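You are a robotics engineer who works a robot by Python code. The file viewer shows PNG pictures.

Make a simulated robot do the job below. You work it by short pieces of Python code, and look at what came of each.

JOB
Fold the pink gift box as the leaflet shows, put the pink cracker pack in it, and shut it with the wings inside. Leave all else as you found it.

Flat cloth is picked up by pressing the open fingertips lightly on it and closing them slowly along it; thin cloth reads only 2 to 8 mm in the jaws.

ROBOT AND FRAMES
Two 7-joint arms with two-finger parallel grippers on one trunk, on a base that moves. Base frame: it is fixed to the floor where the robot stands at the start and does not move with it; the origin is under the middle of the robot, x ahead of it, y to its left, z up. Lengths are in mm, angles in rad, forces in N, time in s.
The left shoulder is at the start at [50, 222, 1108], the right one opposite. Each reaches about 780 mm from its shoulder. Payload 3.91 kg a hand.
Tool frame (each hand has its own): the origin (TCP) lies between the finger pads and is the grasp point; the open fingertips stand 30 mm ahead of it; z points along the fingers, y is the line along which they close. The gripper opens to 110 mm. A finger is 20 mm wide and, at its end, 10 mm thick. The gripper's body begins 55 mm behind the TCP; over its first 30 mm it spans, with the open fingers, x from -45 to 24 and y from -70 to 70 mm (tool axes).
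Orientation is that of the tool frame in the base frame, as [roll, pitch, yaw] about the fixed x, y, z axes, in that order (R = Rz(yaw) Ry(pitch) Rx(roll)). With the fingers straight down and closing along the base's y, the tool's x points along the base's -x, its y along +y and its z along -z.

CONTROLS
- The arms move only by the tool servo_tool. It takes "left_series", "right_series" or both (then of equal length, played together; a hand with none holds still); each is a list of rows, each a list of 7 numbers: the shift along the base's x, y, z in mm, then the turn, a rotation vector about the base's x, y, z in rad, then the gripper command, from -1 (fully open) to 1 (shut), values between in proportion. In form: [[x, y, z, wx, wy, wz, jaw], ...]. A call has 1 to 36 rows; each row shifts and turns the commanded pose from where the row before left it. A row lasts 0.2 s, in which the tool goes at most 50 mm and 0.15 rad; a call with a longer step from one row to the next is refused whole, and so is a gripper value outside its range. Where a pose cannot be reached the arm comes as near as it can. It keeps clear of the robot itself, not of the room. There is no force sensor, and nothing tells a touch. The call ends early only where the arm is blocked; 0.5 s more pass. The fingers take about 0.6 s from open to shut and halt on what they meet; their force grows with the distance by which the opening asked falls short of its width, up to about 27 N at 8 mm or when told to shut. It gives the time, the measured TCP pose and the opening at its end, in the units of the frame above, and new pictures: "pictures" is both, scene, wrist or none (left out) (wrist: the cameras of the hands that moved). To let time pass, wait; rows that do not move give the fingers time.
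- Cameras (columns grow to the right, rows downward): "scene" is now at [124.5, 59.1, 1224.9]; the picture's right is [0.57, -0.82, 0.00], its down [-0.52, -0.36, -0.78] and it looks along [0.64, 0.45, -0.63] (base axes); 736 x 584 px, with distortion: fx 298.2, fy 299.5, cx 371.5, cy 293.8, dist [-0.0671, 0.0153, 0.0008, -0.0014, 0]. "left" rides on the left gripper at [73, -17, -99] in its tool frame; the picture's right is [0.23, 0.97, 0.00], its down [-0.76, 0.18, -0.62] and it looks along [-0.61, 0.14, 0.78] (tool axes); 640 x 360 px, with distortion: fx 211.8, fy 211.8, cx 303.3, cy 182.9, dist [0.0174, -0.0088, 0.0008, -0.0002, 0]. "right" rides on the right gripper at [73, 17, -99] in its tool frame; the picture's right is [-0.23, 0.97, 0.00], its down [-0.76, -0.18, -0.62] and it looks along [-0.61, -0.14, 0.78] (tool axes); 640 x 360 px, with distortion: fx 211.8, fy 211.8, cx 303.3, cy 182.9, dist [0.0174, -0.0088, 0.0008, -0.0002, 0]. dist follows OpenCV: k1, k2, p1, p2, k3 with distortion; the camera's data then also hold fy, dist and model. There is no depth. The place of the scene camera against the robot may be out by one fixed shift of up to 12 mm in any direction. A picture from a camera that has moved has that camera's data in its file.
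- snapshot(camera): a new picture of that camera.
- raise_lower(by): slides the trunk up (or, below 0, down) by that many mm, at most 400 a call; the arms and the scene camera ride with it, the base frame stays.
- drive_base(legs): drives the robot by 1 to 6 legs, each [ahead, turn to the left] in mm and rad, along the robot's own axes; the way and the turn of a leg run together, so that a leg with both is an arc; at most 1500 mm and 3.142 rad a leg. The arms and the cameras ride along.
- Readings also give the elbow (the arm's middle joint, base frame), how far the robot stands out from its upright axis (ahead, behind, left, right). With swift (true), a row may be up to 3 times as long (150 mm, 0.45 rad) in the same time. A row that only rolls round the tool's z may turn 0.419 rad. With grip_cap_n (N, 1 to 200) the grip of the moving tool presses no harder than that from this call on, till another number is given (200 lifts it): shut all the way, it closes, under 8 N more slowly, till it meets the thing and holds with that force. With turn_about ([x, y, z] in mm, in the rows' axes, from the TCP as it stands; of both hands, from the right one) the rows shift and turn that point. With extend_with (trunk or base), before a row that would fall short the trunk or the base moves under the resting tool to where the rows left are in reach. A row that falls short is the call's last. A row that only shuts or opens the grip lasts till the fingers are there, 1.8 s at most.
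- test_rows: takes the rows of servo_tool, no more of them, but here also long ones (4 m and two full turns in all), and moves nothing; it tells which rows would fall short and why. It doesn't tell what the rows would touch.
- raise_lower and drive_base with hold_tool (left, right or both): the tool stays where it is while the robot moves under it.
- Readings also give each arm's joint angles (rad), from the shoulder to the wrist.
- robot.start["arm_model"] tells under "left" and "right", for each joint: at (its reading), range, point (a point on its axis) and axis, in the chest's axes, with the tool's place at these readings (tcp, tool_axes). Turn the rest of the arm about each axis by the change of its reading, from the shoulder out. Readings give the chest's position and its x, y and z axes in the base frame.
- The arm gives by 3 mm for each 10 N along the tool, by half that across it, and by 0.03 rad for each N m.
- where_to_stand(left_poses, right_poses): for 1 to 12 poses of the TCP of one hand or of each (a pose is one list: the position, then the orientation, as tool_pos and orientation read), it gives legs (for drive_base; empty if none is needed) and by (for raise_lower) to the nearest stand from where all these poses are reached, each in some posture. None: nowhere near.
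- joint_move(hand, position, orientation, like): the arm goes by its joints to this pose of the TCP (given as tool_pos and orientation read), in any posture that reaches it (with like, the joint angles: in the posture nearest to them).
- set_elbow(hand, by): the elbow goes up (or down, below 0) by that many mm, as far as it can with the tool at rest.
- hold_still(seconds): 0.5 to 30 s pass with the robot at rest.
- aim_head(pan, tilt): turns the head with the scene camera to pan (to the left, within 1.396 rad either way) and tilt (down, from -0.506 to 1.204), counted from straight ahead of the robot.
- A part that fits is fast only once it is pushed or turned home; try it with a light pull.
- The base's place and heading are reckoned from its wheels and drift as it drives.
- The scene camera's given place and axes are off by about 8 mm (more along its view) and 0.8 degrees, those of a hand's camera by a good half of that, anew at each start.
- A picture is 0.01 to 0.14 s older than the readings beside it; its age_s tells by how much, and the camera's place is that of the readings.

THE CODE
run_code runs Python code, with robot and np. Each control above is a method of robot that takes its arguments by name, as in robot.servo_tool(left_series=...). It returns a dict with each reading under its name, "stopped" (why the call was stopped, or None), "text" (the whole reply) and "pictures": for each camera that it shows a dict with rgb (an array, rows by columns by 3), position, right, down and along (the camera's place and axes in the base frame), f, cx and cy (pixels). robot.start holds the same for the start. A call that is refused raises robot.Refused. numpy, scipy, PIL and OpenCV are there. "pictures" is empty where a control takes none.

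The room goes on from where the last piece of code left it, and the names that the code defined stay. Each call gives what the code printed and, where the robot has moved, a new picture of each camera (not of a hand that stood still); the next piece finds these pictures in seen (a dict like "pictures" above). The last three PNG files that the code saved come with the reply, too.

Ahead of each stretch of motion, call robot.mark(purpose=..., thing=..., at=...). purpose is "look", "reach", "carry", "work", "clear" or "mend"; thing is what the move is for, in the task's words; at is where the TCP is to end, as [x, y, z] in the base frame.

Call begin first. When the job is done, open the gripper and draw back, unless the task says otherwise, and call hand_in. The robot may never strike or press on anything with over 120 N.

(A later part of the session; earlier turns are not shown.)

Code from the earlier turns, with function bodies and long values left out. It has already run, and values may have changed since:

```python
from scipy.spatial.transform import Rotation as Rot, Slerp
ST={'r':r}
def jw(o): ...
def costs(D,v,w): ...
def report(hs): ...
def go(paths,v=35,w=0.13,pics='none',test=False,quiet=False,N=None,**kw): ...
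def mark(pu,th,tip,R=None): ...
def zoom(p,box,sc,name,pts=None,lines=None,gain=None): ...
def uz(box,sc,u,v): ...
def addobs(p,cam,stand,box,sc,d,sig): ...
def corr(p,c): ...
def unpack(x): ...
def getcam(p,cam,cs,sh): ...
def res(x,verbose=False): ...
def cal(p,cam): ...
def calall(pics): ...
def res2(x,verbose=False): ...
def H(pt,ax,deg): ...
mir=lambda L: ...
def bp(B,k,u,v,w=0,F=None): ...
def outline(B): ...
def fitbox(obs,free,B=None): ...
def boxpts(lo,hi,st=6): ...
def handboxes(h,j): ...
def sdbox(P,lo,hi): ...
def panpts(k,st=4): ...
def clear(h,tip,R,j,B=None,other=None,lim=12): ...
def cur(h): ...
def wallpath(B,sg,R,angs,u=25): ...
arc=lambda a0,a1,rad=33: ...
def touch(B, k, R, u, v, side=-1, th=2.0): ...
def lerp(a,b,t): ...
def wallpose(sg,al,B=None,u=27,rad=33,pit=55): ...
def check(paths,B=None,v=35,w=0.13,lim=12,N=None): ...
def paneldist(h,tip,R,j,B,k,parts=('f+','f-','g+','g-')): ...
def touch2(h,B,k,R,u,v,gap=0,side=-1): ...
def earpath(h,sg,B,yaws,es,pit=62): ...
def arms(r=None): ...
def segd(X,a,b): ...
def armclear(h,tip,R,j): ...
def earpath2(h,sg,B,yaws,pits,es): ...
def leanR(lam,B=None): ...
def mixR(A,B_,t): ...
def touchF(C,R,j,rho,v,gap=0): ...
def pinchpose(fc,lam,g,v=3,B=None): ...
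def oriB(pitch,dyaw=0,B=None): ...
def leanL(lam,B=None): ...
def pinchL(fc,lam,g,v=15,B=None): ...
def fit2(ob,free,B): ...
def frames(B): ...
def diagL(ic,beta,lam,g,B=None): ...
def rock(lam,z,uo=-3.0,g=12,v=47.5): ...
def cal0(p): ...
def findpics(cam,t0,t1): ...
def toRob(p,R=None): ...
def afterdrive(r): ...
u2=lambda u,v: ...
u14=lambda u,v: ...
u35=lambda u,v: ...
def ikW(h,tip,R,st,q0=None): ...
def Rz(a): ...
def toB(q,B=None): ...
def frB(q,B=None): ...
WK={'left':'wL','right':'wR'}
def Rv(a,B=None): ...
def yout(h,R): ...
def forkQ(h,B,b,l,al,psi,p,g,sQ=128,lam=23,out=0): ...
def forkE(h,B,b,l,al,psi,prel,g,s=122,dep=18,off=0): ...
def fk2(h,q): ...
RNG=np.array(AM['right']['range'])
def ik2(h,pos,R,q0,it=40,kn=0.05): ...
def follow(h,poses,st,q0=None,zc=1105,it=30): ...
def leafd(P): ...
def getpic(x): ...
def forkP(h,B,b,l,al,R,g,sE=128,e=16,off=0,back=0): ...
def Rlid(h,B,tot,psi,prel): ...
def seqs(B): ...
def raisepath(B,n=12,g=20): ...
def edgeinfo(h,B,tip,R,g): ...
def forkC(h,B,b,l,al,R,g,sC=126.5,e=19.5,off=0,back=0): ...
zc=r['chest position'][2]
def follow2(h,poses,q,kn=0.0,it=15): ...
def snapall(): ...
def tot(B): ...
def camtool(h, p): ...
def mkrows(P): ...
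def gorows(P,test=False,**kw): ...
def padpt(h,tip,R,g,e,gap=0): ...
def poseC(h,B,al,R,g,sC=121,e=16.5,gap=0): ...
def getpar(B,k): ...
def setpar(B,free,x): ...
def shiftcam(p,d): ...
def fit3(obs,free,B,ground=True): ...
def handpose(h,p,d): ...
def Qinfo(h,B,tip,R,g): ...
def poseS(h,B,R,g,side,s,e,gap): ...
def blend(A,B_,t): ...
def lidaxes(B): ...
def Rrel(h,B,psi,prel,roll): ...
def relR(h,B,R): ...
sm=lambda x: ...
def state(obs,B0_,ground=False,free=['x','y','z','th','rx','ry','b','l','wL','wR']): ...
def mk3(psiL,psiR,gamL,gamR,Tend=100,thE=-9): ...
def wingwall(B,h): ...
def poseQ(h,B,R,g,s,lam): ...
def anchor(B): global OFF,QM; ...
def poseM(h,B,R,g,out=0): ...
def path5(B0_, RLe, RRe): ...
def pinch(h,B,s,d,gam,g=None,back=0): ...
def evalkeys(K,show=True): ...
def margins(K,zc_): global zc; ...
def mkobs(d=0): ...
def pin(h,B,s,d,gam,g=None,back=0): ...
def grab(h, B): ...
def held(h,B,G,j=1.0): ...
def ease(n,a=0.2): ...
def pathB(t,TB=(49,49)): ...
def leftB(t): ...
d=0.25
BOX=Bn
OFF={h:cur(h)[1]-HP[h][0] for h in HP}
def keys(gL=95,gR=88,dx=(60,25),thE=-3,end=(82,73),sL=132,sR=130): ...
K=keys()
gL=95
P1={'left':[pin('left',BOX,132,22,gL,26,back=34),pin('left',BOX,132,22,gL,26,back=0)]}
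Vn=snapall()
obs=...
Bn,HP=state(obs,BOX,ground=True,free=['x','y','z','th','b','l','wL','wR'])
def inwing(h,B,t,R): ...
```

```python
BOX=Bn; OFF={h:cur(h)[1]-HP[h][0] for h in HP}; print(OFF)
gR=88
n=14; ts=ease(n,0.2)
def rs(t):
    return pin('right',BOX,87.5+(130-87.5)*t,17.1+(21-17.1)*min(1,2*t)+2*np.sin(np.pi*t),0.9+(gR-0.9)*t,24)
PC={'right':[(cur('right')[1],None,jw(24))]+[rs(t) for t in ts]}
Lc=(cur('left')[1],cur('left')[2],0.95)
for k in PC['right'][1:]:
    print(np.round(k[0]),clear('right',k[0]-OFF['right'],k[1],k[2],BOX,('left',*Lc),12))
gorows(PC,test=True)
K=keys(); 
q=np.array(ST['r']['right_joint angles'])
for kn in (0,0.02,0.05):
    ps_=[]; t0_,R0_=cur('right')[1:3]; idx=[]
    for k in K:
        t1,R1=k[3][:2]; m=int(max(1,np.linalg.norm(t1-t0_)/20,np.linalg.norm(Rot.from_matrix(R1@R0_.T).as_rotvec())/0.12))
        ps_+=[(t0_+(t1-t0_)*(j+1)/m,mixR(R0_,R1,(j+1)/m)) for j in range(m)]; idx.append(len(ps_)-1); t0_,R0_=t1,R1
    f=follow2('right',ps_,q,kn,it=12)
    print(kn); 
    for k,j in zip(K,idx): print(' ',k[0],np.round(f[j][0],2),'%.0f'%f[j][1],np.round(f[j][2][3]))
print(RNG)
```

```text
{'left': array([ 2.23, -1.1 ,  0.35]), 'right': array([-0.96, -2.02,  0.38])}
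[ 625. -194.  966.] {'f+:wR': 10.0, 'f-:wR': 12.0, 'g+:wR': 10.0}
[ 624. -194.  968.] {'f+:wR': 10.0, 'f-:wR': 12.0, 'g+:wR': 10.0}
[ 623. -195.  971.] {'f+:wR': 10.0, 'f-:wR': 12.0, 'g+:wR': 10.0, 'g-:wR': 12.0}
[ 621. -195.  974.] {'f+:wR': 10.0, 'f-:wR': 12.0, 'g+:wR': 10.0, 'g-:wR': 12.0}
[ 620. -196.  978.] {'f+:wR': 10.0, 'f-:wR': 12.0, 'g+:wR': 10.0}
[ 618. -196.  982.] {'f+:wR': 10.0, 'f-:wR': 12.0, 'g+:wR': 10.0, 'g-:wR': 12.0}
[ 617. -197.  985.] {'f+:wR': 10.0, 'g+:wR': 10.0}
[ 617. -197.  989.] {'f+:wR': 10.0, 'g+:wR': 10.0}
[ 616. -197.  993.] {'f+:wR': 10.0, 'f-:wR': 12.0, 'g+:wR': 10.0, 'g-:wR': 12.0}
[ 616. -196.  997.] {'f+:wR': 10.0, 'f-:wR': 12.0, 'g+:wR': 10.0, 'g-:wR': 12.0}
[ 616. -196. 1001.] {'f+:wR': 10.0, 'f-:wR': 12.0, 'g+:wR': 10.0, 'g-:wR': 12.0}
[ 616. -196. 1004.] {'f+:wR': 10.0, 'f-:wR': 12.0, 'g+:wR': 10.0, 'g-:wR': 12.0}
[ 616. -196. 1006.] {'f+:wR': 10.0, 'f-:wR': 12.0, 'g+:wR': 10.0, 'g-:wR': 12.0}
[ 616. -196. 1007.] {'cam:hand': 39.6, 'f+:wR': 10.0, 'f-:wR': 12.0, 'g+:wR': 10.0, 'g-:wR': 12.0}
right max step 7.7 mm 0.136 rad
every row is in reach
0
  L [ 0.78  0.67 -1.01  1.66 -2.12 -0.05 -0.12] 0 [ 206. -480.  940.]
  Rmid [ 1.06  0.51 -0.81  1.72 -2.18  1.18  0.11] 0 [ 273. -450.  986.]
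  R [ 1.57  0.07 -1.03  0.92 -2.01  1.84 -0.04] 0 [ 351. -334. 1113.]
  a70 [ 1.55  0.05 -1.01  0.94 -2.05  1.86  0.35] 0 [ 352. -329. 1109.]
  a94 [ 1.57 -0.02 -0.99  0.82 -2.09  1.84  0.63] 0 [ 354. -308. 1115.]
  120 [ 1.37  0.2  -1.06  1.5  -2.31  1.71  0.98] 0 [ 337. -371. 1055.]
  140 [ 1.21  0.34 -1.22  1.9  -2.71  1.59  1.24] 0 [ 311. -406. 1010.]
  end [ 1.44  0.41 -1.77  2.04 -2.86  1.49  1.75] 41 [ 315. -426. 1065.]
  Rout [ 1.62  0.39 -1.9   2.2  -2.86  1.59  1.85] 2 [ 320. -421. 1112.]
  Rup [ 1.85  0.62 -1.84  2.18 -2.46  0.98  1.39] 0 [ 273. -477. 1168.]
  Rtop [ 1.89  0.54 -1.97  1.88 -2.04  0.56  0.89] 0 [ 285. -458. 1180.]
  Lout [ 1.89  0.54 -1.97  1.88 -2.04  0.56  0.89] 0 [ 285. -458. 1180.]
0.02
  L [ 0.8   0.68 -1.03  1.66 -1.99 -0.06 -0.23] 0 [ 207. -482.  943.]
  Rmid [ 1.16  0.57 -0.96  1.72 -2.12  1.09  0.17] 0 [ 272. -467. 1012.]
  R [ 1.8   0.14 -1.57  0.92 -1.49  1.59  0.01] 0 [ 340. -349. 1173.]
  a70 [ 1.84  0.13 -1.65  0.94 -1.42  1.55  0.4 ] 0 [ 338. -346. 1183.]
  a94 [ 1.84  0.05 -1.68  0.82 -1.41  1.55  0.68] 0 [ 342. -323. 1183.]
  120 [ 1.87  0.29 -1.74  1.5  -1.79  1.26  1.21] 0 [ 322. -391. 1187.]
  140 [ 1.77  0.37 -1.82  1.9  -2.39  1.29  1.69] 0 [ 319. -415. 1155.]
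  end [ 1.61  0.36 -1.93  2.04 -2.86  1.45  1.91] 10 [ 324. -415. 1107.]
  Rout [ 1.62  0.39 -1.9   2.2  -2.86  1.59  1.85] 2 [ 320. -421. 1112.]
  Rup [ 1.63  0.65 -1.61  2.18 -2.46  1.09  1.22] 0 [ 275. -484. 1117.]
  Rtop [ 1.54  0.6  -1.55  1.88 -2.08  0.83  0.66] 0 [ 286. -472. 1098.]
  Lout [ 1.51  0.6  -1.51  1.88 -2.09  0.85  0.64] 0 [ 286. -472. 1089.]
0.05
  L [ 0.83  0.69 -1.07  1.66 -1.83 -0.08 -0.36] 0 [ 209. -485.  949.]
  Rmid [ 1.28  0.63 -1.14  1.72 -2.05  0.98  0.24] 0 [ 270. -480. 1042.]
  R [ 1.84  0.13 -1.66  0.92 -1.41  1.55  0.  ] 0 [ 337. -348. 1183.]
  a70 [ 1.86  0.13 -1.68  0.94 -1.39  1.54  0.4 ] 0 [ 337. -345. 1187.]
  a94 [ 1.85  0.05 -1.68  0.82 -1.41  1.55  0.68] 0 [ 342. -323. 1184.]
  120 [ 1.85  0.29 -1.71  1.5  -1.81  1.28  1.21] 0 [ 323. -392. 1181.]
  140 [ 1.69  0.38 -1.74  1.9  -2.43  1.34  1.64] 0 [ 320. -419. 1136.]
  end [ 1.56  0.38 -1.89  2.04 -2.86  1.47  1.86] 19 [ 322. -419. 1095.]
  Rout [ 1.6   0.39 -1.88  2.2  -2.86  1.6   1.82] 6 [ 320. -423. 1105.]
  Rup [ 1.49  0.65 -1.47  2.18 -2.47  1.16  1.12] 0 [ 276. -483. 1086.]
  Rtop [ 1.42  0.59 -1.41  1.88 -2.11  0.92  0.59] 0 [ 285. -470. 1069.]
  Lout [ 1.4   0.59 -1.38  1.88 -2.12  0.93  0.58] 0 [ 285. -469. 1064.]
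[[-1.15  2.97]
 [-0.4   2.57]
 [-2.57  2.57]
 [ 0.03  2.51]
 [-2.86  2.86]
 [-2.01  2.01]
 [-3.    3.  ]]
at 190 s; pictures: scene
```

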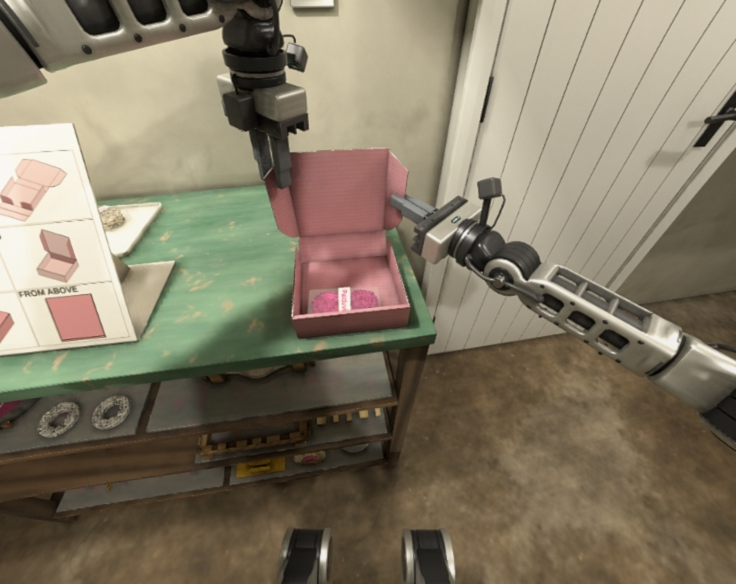

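```python
gR=92
K=keys(gR=gR); evalkeys(K,show=False)
mark('reach','pink gift box: left wing of the lid',*cur('left')[1:3])
gorows({'left':[(cur('left')[1],None,1.0)]})
Vn=snapall()
zoom(Vn['left'],(200,0,560,260),3.5,'l.png',lines=outline(BOX))
zoom(Vn['right'],(10,0,310,300),3,'r.png',lines=outline(BOX))
```

```text
every row is in reach
left tip [ 624.36   -4.57 1009.34] err [2.37 1.15 1.72] rot [ 0.1  -0.11 -0.01] open 1.1 q [1.881, 0.346, -1.709, 1.087, -1.393, 1.681, 0.112]
t 190.1 stopped None
None
at 190 s; pictures: scene, left, l.png, r.png
```

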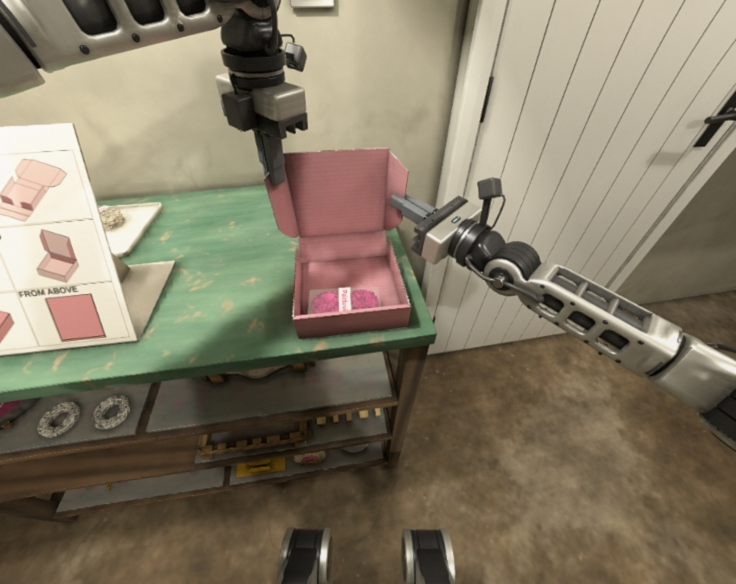

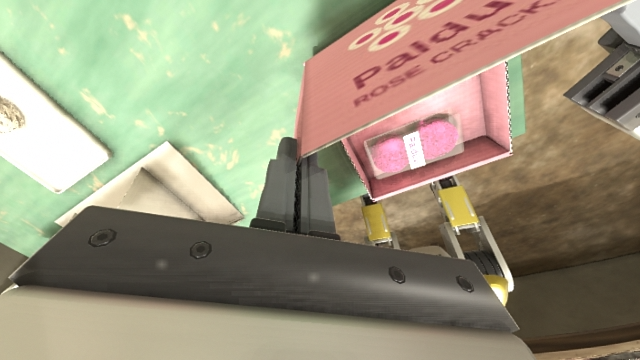

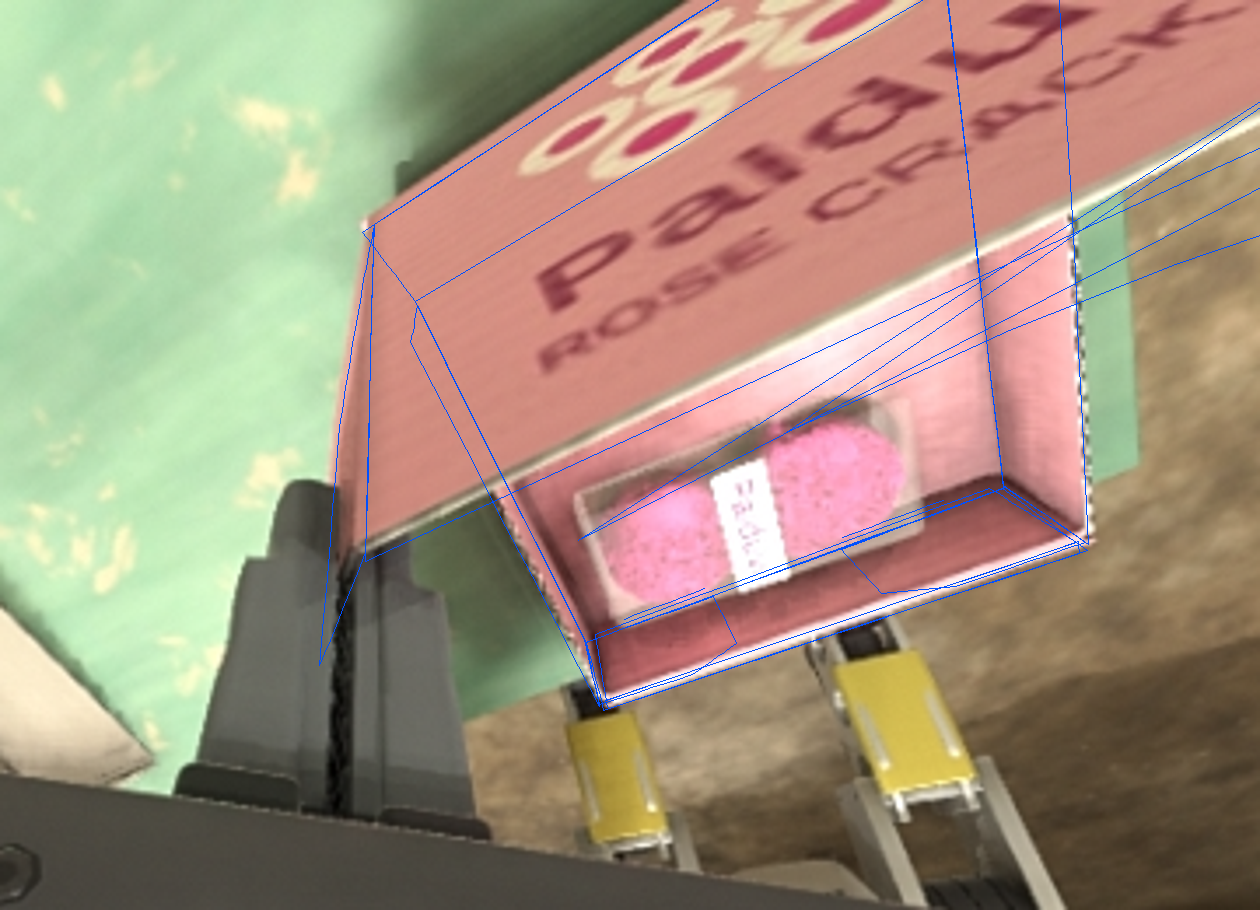

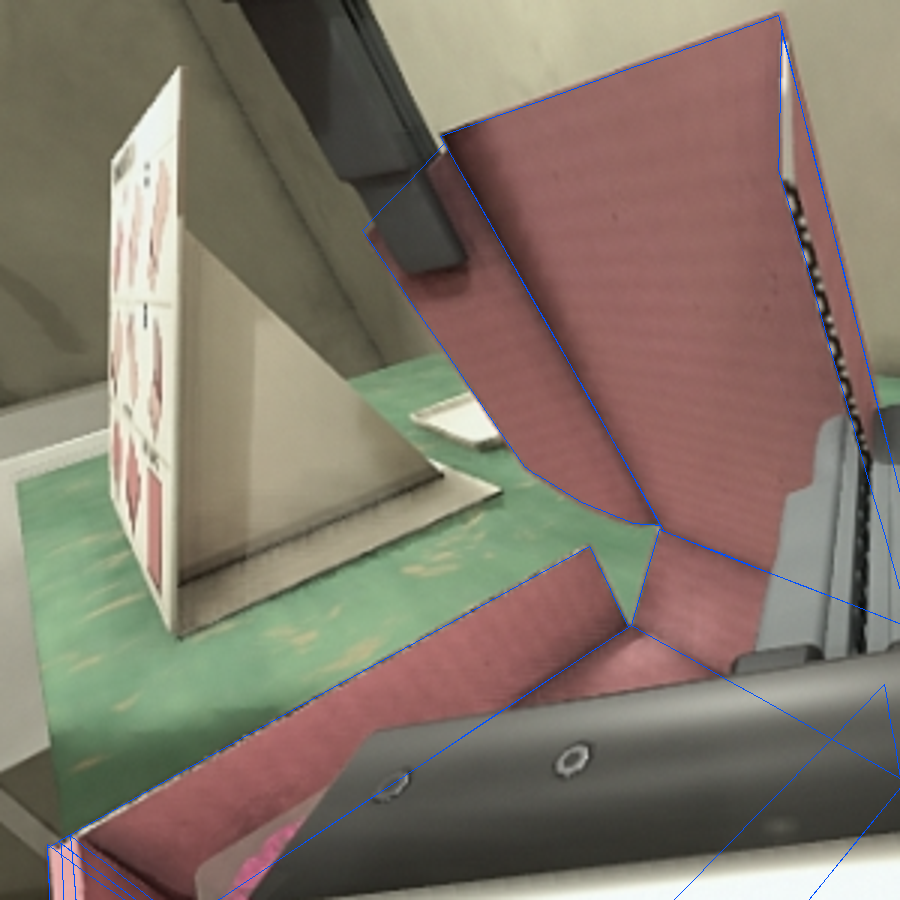

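```python
mark('reach','pink gift box: front end of the right wing',*pin('right',BOX,130,21,gR)[:2])
gorows({'right':[(cur('right')[1],None,jw(24))]})
Vn=snapall()
zoom(Vn['left'],(200,0,560,260),3,'l.png',lines=outline(BOX))
zoom(Vn['right'],(10,0,400,300),3,'r.png',lines=outline(BOX))
```

```text
right tip [ 626.5  -193.37  963.99] err [ 1.5   0.25 -1.09] rot [-0.22 -0.1   0.18] open 24.0 q [0.798, 0.674, -1.03, 1.651, -2.117, -0.058, -0.11]
t 190.7 stopped None
None
at 191 s; pictures: scene, right, l.png, r.png
```

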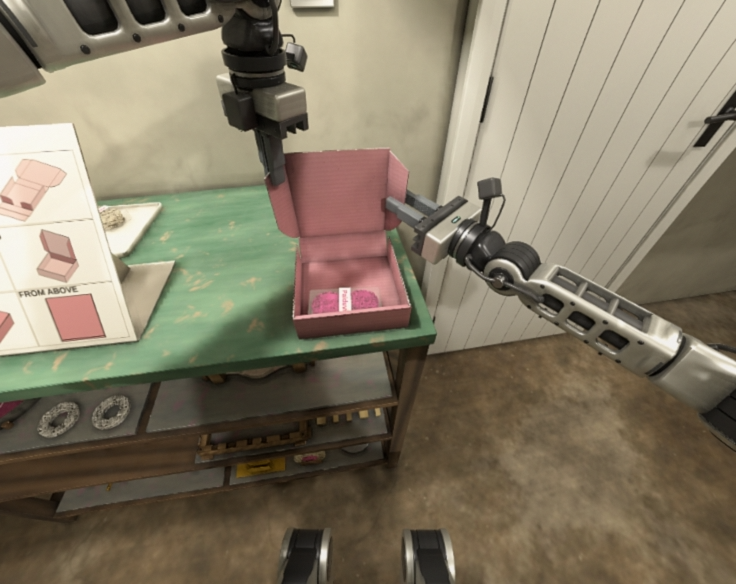

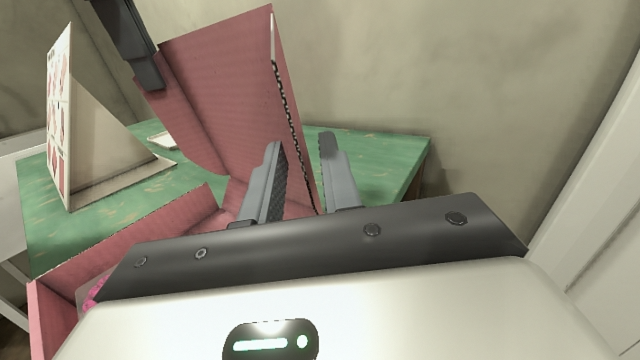

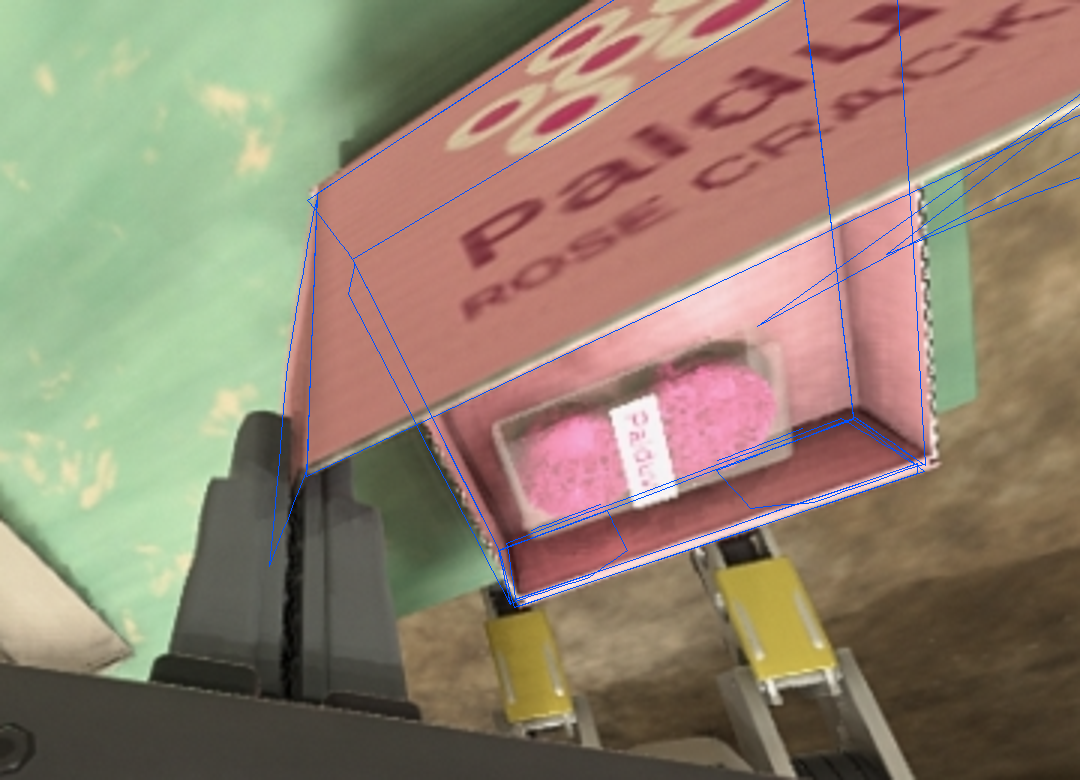

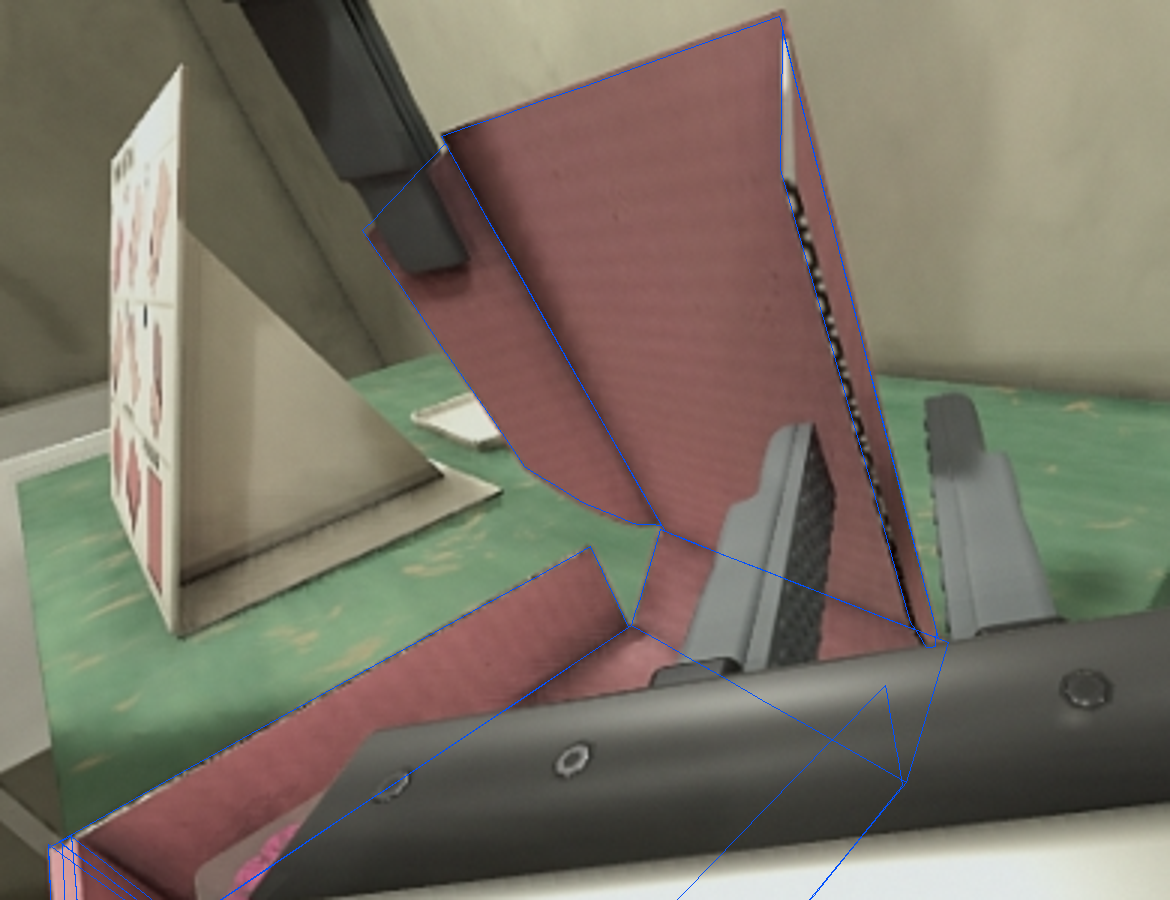

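```python
BOX['o']=BOX['o']+np.array([0.3,-1.0,0])
n=14; ts=ease(n,0.2)
PC={'right':[rs(t) for t in ts]}
gorows(PC,test=True)
gorows(PC)
Vn=snapall()
zoom(Vn['left'],(260,0,560,230),4,'l.png',lines=outline(BOX))
zoom(Vn['right'],(60,0,400,260),3.5,'r.png',lines=outline(BOX))
zoom(Vn['scene'],(255,135,425,345),6,'s.png')
```

```text
right max step 7.8 mm 0.142 rad
every row is in reach
right tip [ 616.78 -197.01 1008.09] err [ 0.52 -0.35  1.37] rot [-0.01  0.05  0.24] open 24.0 q [1.614, 0.019, -1.086, 0.789, -1.977, 1.861, -0.091]
t 193.9 stopped None
None
at 194 s; pictures: scene, right, l.png, r.png, s.png
```

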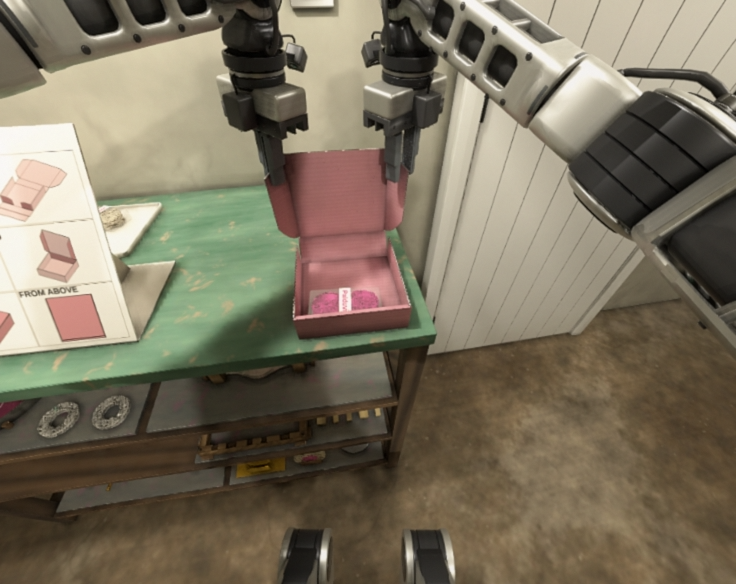

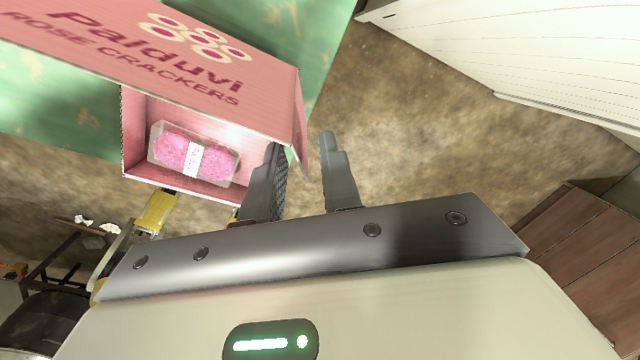

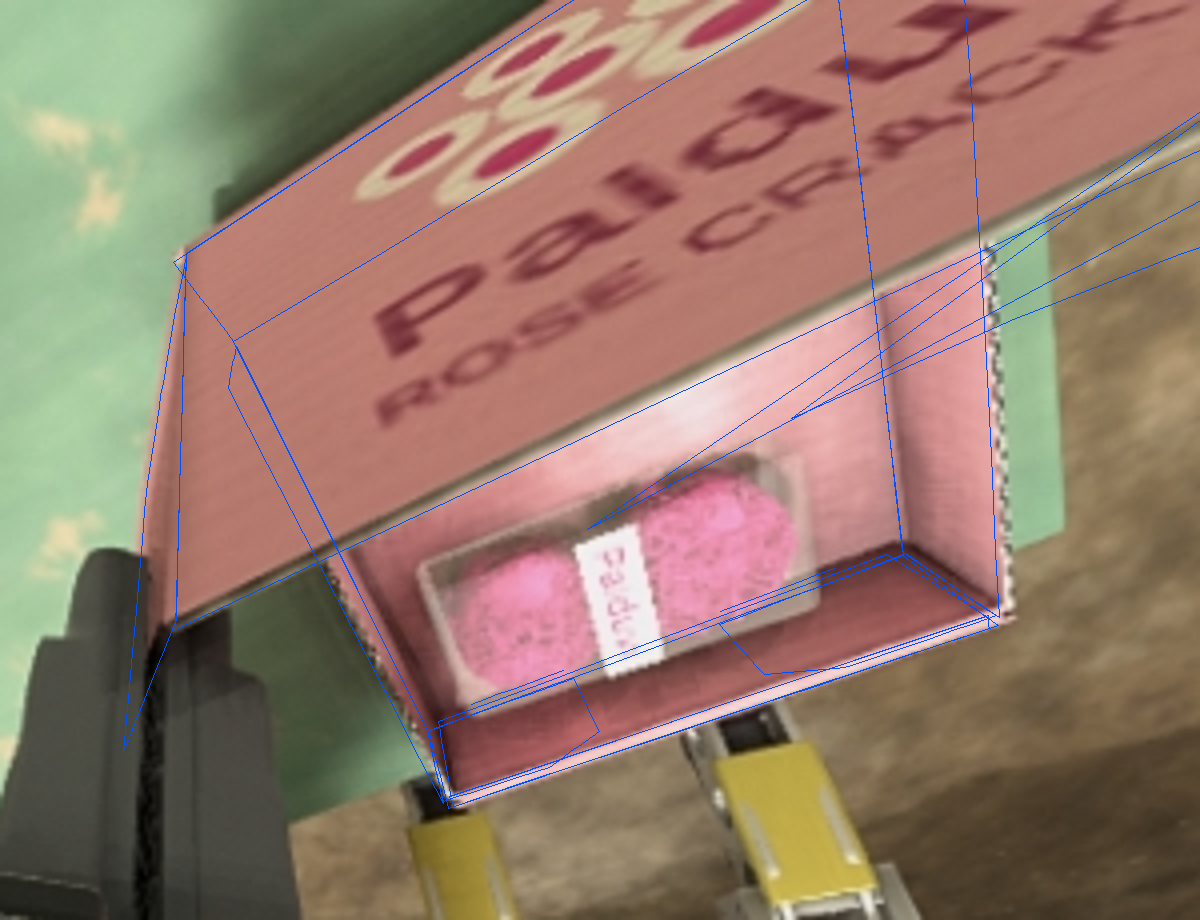

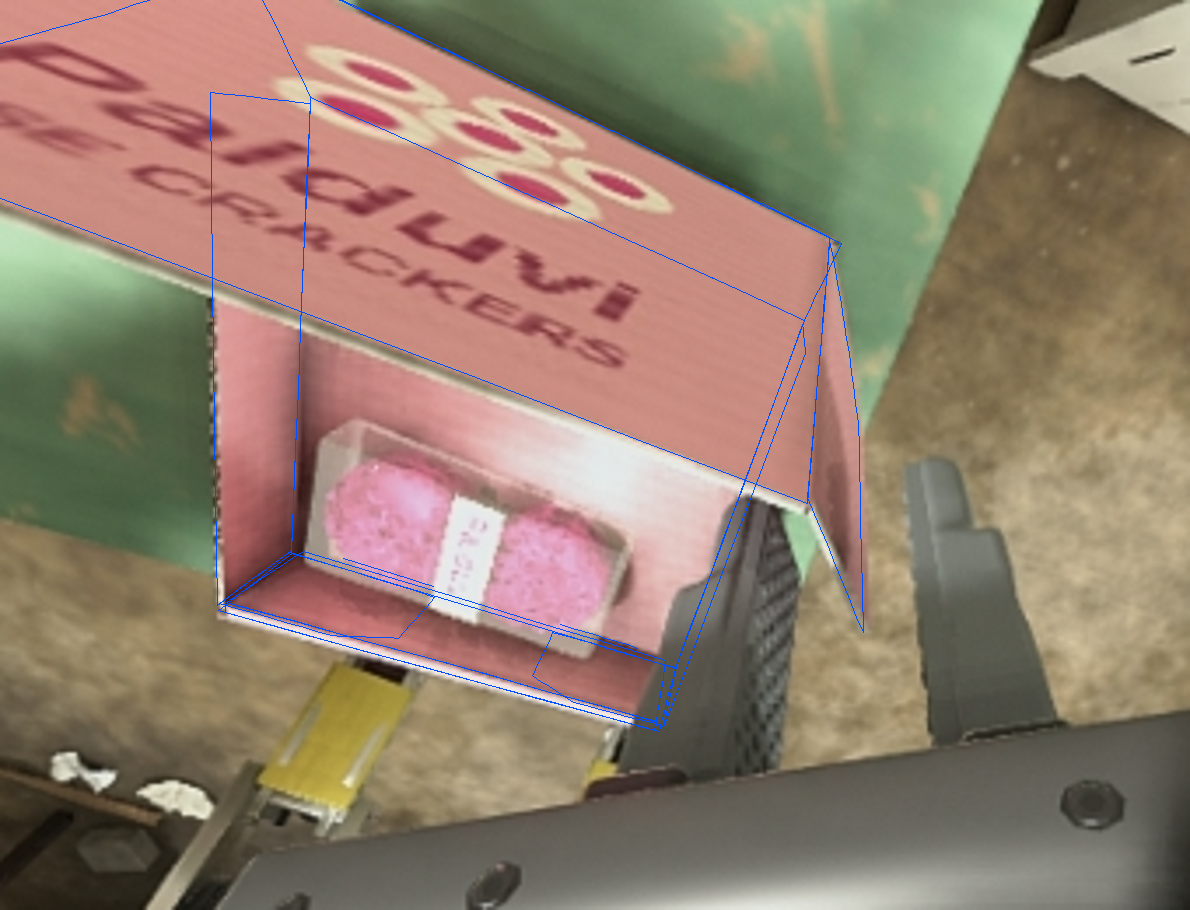

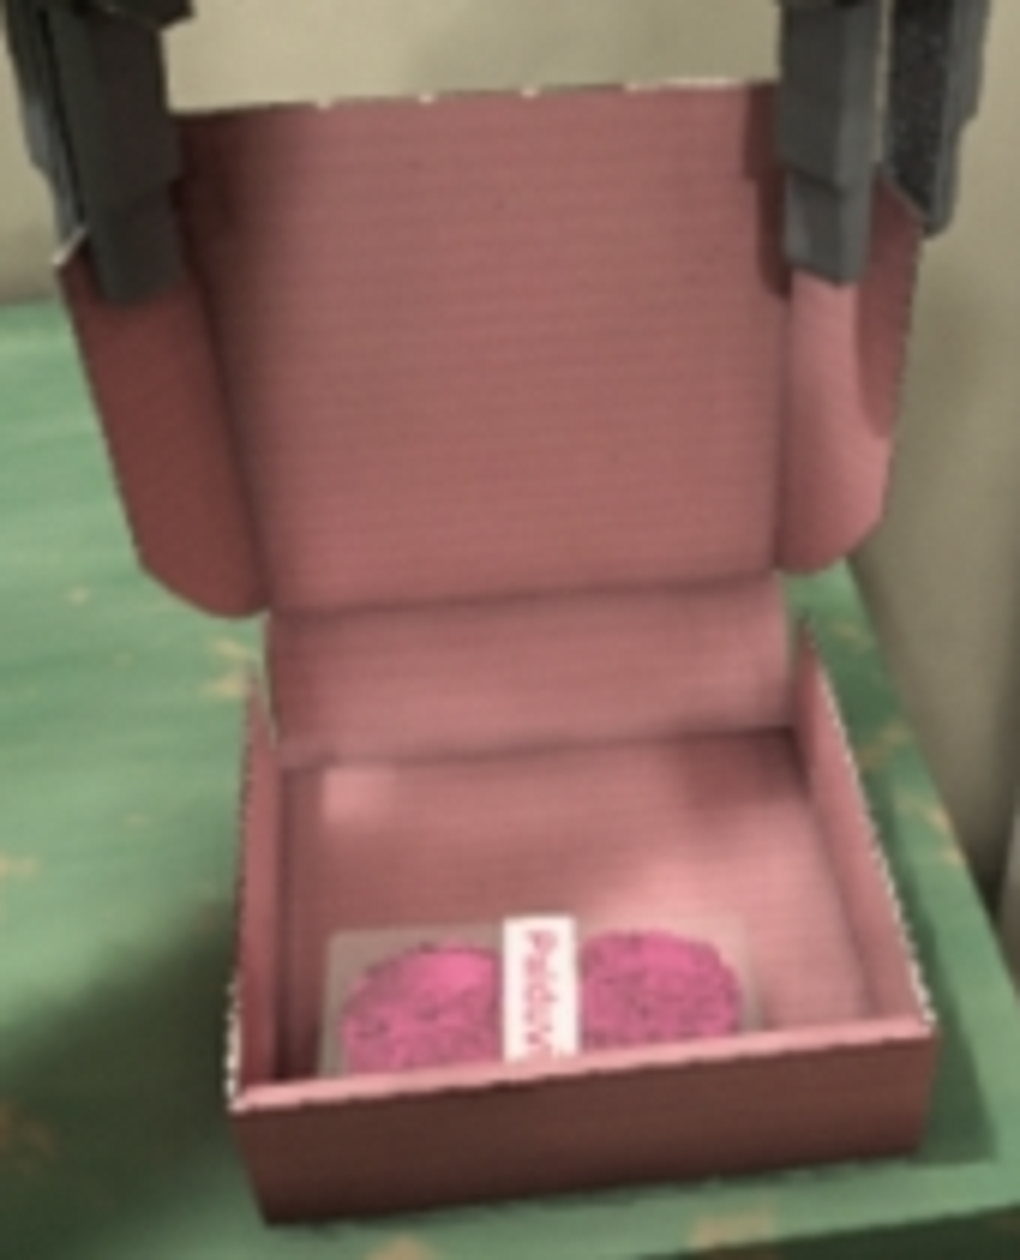

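```python
obs=[('right',Vn['right'],(60-d,0-d),3.5,{'wR':(864,632),'lBR':(807,514),'bTR':(839,242),'fTL':(219,616)}),
 ('left',Vn['left'],(260-d,0-d),4,{'lBL':(167,632),'bTL':(179,252),'fTL':(453,809),'fTR':(1014,621)}),
 ('scene',Vn['scene'],(255-d,135-d),6,{'wL':(56,265),'wR':(924,217),'wL2':(140,564),'wR2':(883,520),'bTL':(267,618),'bTR':(781,575),'sRB':(805,610),'fTL':(230,1111),'fTR':(938,1034),'cL':(265,1226),'cR':(921,1149)})]
Bn,HP=state(obs,BOX,ground=True,free=['x','y','z','th','b','l','wL','wR'])
for h in HP: print(h,inwing(h,Bn,*HP[h]))
```

```text
left bTL [-1.7  1.2]
{'x': '448.6±1.2', 'y': '-99.3±1.0', 'z': '842.6±0.5', 'th': '-0.8±0.2', 'b': '49.5±1.2', 'l': '48.4±1.3', 'wL': '45.2±1.5', 'wR': '53.5±0.9'} rms 0.78
{'left': [-1.6, -0.2, -2.3], 'right': [0.9, 0.6, -0.7], 'scene': [0.3, -0.2, 0.2]}
left [ 0.6  1.2 -0.5] {-10: [38.2, -93.6, 1.0], 0: [-68.5, -199.9, 0.9], 10: [-175.2, -306.1, 0.8]} {'s': 129.5, 'lam': 12.0, 'w': -2.4} [-136.4   84.6 -179.4]
right [1.3 0.1 0.8] {-10: [-109.5, -241.2, 12.6], 0: [-379.3, -510.8, 12.7], 10: [-649.1, -780.4, 12.7]} {'s': 130.8, 'lam': 11.8, 'w': -13.7} [-143.6   87.9 -179.9]
{'cL': [450.0, -14.0, 843.0], 'cR': [447.0, -184.0, 843.0], 'bBL': [621.0, -17.0, 843.0], 'bBR': [619.0, -186.0, 843.0]} lid 98.0
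left {'s': np.float64(130.5), 'd': np.float64(22.0), 'w': np.float64(-1.8), 'tilt': [0.1, -0.6]}
right {'s': np.float64(131.2), 'd': np.float64(21.8), 'w': np.float64(-1.7), 'tilt': [0.0, -0.2]}
at 194 s; pictures: none, as the robot has not moved
```

```python
gorows({'right':[(cur('right')[1],None,1.0)]})
Vn=snapall()
zoom(Vn['left'],(260,0,560,230),4,'l.png')
zoom(Vn['right'],(60,0,400,260),3.5,'r.png')
zoom(Vn['scene'],(255,135,425,345),6,'s.png')
```

```text
right tip [ 616.32 -197.03 1008.08] err [ 0.11 -0.34  1.37] rot [-0.07  0.15  0.41] open 1.4 q [1.613, 0.021, -1.084, 0.791, -1.976, 1.861, -0.091]
t 194.5 stopped None
None
at 195 s; pictures: scene, right, l.png, r.png, s.png
```

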